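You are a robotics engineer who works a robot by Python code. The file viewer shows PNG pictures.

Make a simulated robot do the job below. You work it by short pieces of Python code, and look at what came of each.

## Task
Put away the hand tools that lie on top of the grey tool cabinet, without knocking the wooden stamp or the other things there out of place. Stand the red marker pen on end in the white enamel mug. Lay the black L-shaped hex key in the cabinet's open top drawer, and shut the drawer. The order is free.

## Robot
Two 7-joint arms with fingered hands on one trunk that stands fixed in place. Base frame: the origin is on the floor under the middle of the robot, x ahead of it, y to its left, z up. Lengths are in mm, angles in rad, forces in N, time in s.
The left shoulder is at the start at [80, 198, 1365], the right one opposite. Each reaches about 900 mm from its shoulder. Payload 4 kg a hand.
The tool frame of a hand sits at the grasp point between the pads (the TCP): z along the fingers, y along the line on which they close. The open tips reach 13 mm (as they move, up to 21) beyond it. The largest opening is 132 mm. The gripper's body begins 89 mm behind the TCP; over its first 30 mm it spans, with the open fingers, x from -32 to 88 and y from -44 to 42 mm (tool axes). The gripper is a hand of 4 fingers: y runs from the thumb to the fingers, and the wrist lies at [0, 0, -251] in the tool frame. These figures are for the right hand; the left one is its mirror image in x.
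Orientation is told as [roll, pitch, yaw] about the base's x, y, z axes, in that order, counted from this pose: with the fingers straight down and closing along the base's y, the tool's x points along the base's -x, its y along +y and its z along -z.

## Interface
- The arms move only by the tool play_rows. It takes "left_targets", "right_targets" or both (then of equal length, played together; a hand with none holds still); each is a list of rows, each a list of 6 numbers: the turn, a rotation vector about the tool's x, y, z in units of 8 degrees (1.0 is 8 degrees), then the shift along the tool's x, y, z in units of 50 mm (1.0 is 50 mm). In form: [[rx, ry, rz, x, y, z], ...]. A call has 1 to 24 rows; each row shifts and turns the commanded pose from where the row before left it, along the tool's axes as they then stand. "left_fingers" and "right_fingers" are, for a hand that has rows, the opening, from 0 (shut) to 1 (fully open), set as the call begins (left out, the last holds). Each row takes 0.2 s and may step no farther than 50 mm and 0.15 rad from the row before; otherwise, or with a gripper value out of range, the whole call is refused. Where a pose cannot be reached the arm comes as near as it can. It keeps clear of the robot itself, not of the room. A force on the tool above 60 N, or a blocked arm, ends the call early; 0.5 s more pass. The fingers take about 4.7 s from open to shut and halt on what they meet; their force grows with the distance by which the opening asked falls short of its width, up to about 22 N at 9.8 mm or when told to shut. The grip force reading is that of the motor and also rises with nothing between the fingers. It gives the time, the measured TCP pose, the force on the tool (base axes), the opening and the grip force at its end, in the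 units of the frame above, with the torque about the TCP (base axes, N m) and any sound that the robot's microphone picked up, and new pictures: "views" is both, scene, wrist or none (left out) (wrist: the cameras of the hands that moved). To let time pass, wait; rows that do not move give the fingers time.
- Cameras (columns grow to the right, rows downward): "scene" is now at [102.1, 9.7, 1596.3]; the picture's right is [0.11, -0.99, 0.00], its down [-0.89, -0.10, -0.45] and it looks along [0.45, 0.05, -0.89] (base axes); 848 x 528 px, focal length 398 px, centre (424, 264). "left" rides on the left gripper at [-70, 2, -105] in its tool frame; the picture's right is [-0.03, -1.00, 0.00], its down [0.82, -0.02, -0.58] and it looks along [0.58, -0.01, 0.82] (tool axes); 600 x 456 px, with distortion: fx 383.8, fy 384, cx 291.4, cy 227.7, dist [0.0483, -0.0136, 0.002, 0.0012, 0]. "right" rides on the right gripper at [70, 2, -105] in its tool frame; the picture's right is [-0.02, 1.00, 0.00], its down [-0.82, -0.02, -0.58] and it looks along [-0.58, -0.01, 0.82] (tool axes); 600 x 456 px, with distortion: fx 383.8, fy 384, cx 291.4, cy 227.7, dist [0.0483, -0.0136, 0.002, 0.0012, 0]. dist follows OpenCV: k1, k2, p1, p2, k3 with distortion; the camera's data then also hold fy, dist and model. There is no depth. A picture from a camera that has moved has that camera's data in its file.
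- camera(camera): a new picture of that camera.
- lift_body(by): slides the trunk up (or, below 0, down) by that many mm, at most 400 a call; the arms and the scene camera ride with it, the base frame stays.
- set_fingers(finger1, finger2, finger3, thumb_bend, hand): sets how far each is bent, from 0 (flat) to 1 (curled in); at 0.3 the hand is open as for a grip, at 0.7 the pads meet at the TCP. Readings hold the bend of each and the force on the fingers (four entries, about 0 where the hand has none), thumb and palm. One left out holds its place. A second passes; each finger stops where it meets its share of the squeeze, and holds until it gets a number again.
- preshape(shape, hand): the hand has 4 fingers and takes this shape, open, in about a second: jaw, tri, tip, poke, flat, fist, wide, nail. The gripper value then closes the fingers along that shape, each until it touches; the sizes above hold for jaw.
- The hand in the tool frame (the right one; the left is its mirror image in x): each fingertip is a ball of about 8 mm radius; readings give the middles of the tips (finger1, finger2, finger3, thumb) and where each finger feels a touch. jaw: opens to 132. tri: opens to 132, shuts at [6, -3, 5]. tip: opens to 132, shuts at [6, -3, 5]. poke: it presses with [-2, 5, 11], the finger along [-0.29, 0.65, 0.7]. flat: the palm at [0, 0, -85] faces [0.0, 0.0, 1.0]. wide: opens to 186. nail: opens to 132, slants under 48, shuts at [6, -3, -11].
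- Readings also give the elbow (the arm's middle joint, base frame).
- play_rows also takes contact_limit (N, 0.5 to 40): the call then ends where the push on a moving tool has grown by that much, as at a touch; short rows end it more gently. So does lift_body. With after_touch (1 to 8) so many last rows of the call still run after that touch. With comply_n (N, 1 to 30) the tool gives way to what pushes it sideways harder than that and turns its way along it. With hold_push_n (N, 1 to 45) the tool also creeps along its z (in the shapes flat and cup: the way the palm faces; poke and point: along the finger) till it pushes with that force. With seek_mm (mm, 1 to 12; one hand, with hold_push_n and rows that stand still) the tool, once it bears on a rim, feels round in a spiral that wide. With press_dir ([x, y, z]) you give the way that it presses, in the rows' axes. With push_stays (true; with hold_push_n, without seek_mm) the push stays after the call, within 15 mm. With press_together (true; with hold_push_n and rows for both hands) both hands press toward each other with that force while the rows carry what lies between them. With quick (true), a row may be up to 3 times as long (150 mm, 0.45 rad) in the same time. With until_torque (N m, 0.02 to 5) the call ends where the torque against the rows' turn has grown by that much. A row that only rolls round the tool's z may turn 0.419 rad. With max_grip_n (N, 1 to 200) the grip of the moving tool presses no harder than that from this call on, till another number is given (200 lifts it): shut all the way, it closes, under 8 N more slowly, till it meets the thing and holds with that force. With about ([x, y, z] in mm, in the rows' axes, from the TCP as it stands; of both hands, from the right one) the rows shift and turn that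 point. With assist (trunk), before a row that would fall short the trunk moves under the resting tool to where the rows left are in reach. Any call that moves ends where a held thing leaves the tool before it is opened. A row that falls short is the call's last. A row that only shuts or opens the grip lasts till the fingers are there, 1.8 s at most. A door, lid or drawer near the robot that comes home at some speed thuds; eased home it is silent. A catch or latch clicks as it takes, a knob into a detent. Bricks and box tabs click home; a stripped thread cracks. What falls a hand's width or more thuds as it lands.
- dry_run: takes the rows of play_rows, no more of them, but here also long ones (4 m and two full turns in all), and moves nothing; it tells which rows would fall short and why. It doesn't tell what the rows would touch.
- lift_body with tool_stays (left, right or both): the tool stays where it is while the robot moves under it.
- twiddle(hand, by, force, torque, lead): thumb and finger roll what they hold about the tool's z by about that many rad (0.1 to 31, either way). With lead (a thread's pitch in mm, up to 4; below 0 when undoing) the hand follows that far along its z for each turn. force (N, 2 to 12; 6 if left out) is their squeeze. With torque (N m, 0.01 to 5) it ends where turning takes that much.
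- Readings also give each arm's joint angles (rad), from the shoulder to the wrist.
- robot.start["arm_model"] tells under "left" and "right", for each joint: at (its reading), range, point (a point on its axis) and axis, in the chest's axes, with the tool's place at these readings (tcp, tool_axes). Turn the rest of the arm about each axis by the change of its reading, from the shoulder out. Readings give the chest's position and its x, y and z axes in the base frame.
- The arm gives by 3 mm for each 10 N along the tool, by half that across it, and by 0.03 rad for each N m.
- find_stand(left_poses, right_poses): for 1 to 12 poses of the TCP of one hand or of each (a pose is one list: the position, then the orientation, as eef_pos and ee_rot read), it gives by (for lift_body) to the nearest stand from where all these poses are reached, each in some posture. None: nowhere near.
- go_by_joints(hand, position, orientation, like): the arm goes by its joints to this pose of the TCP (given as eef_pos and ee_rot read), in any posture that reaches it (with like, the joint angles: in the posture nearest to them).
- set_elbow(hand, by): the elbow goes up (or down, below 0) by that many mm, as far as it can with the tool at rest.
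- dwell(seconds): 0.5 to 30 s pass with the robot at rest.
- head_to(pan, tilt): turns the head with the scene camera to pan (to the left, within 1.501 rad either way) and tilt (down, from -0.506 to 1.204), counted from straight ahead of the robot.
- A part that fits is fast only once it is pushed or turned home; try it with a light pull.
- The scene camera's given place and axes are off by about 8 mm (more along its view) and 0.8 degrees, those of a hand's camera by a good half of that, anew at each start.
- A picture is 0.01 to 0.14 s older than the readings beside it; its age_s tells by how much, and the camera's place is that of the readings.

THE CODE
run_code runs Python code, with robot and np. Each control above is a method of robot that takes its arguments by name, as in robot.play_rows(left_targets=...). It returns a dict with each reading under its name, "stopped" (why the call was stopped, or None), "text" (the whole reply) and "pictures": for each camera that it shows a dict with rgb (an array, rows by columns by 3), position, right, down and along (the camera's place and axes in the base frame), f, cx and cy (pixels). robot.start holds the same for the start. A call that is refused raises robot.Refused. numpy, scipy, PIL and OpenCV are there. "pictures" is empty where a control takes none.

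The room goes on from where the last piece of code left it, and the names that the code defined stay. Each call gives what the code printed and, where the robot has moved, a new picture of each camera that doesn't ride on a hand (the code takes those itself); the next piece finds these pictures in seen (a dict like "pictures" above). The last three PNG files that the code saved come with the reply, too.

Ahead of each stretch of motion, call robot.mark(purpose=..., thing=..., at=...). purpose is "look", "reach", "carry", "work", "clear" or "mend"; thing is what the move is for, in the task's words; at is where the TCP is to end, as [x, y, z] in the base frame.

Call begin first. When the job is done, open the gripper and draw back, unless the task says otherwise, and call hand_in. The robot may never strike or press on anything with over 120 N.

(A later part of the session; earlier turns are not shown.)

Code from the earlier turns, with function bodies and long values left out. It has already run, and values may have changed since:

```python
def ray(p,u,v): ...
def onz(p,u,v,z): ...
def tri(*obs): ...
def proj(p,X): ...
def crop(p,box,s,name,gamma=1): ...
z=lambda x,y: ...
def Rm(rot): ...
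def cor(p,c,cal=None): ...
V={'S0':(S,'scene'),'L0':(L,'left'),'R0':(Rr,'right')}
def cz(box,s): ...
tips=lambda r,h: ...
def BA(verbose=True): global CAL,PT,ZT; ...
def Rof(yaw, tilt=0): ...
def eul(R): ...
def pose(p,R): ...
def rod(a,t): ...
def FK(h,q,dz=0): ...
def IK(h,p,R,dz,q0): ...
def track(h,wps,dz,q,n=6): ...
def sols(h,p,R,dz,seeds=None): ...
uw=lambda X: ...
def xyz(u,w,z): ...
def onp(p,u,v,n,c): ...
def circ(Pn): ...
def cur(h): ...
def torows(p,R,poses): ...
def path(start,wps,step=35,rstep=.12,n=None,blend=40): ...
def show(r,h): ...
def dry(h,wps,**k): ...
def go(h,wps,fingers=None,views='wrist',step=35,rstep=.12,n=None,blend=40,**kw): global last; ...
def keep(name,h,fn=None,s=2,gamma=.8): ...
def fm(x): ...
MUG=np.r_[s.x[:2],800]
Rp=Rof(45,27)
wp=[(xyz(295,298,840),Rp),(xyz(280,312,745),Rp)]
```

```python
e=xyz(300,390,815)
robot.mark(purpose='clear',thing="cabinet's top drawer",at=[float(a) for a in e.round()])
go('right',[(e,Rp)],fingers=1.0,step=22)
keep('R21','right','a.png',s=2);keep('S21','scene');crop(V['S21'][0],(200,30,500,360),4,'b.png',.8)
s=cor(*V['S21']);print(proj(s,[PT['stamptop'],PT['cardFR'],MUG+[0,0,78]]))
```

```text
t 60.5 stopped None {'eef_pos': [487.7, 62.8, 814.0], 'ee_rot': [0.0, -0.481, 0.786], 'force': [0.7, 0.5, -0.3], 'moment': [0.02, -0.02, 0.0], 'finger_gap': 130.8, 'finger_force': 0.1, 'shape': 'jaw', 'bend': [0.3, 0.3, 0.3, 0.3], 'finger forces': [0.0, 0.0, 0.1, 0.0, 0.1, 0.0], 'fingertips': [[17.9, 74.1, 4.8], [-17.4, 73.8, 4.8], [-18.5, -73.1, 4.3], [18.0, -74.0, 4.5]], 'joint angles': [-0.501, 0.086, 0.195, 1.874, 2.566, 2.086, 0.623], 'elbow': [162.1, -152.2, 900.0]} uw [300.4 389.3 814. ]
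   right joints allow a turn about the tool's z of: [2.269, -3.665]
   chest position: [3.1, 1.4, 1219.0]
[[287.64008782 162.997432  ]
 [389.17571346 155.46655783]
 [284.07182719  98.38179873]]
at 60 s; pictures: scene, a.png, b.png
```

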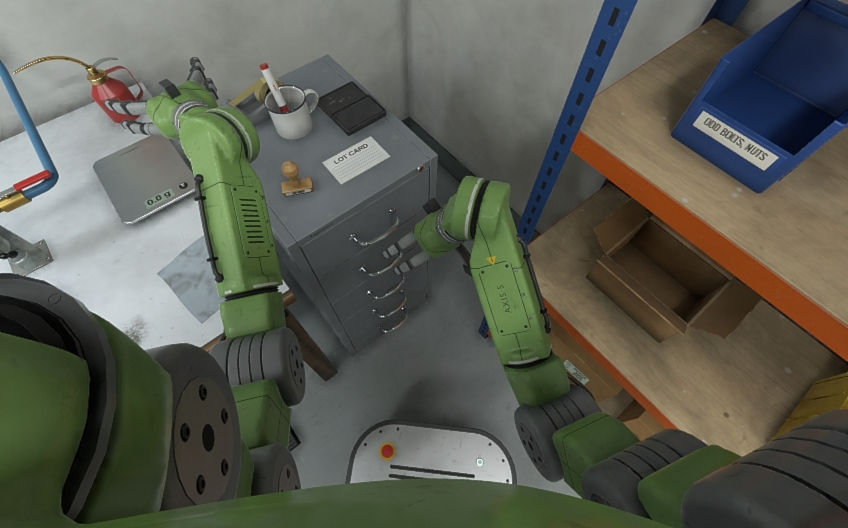

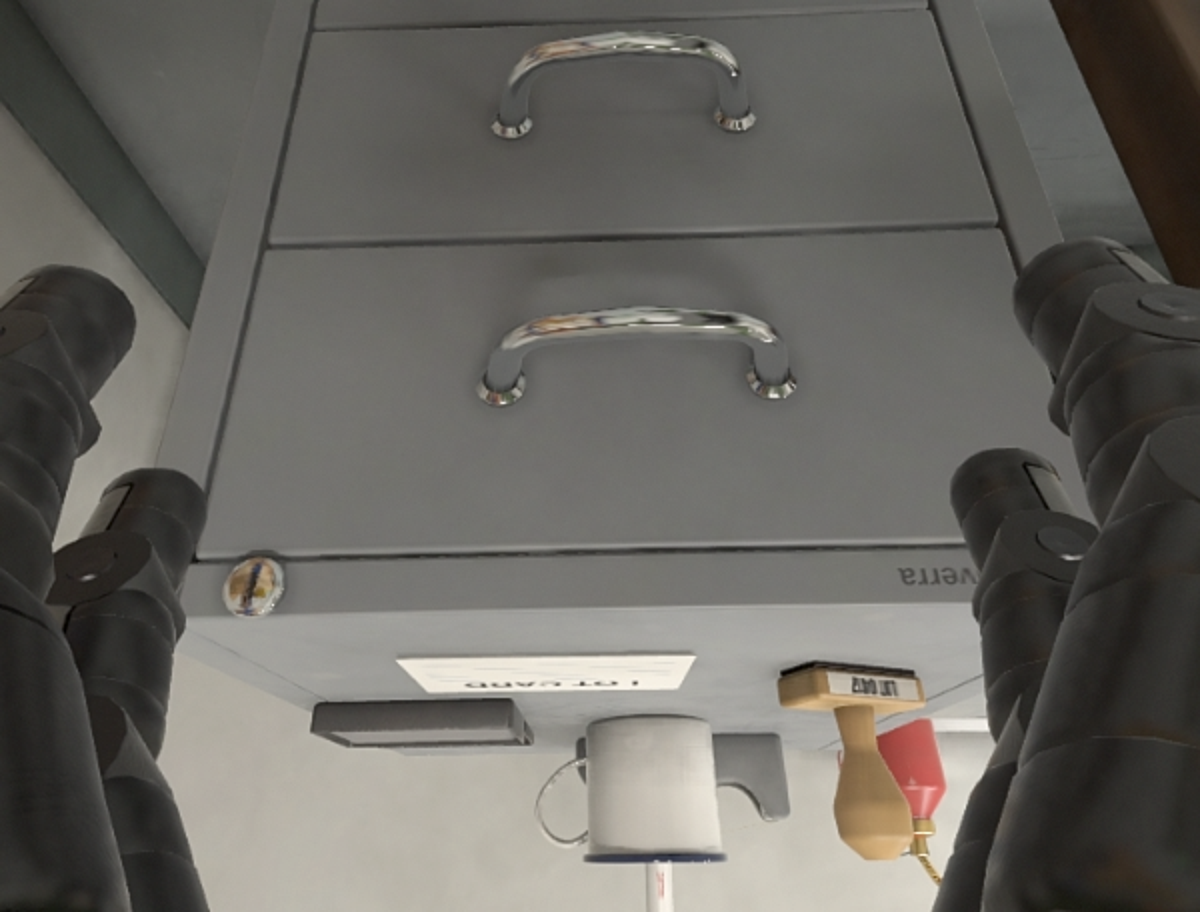

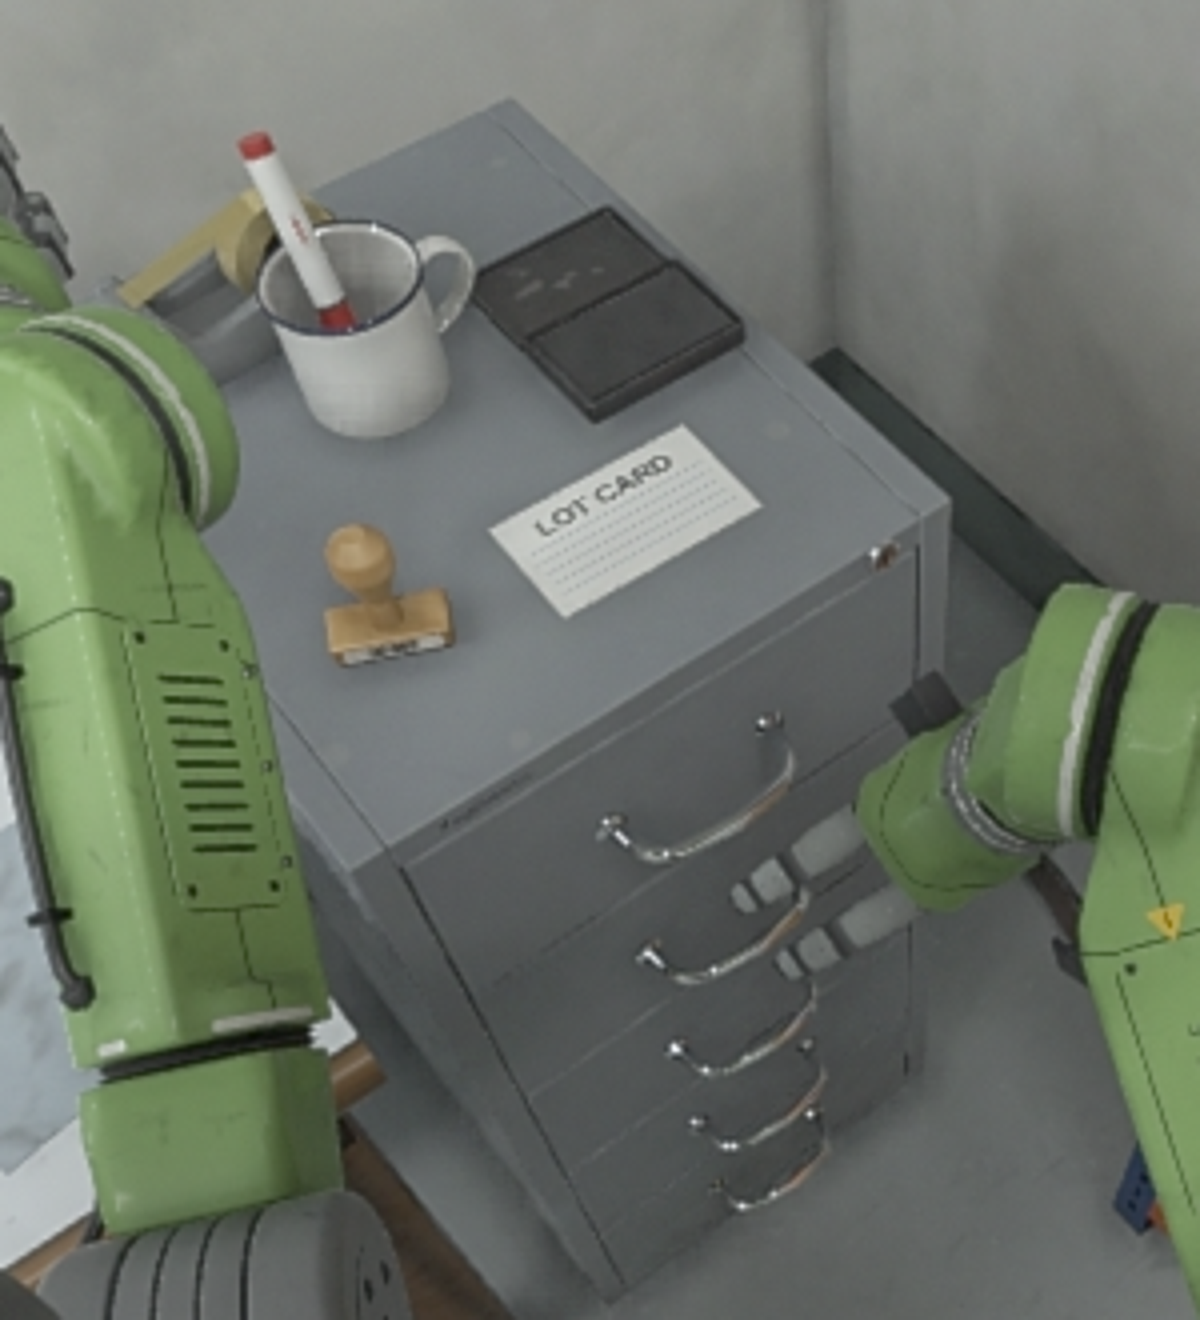

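Request:
hand_in()

```text
Handed in.
```

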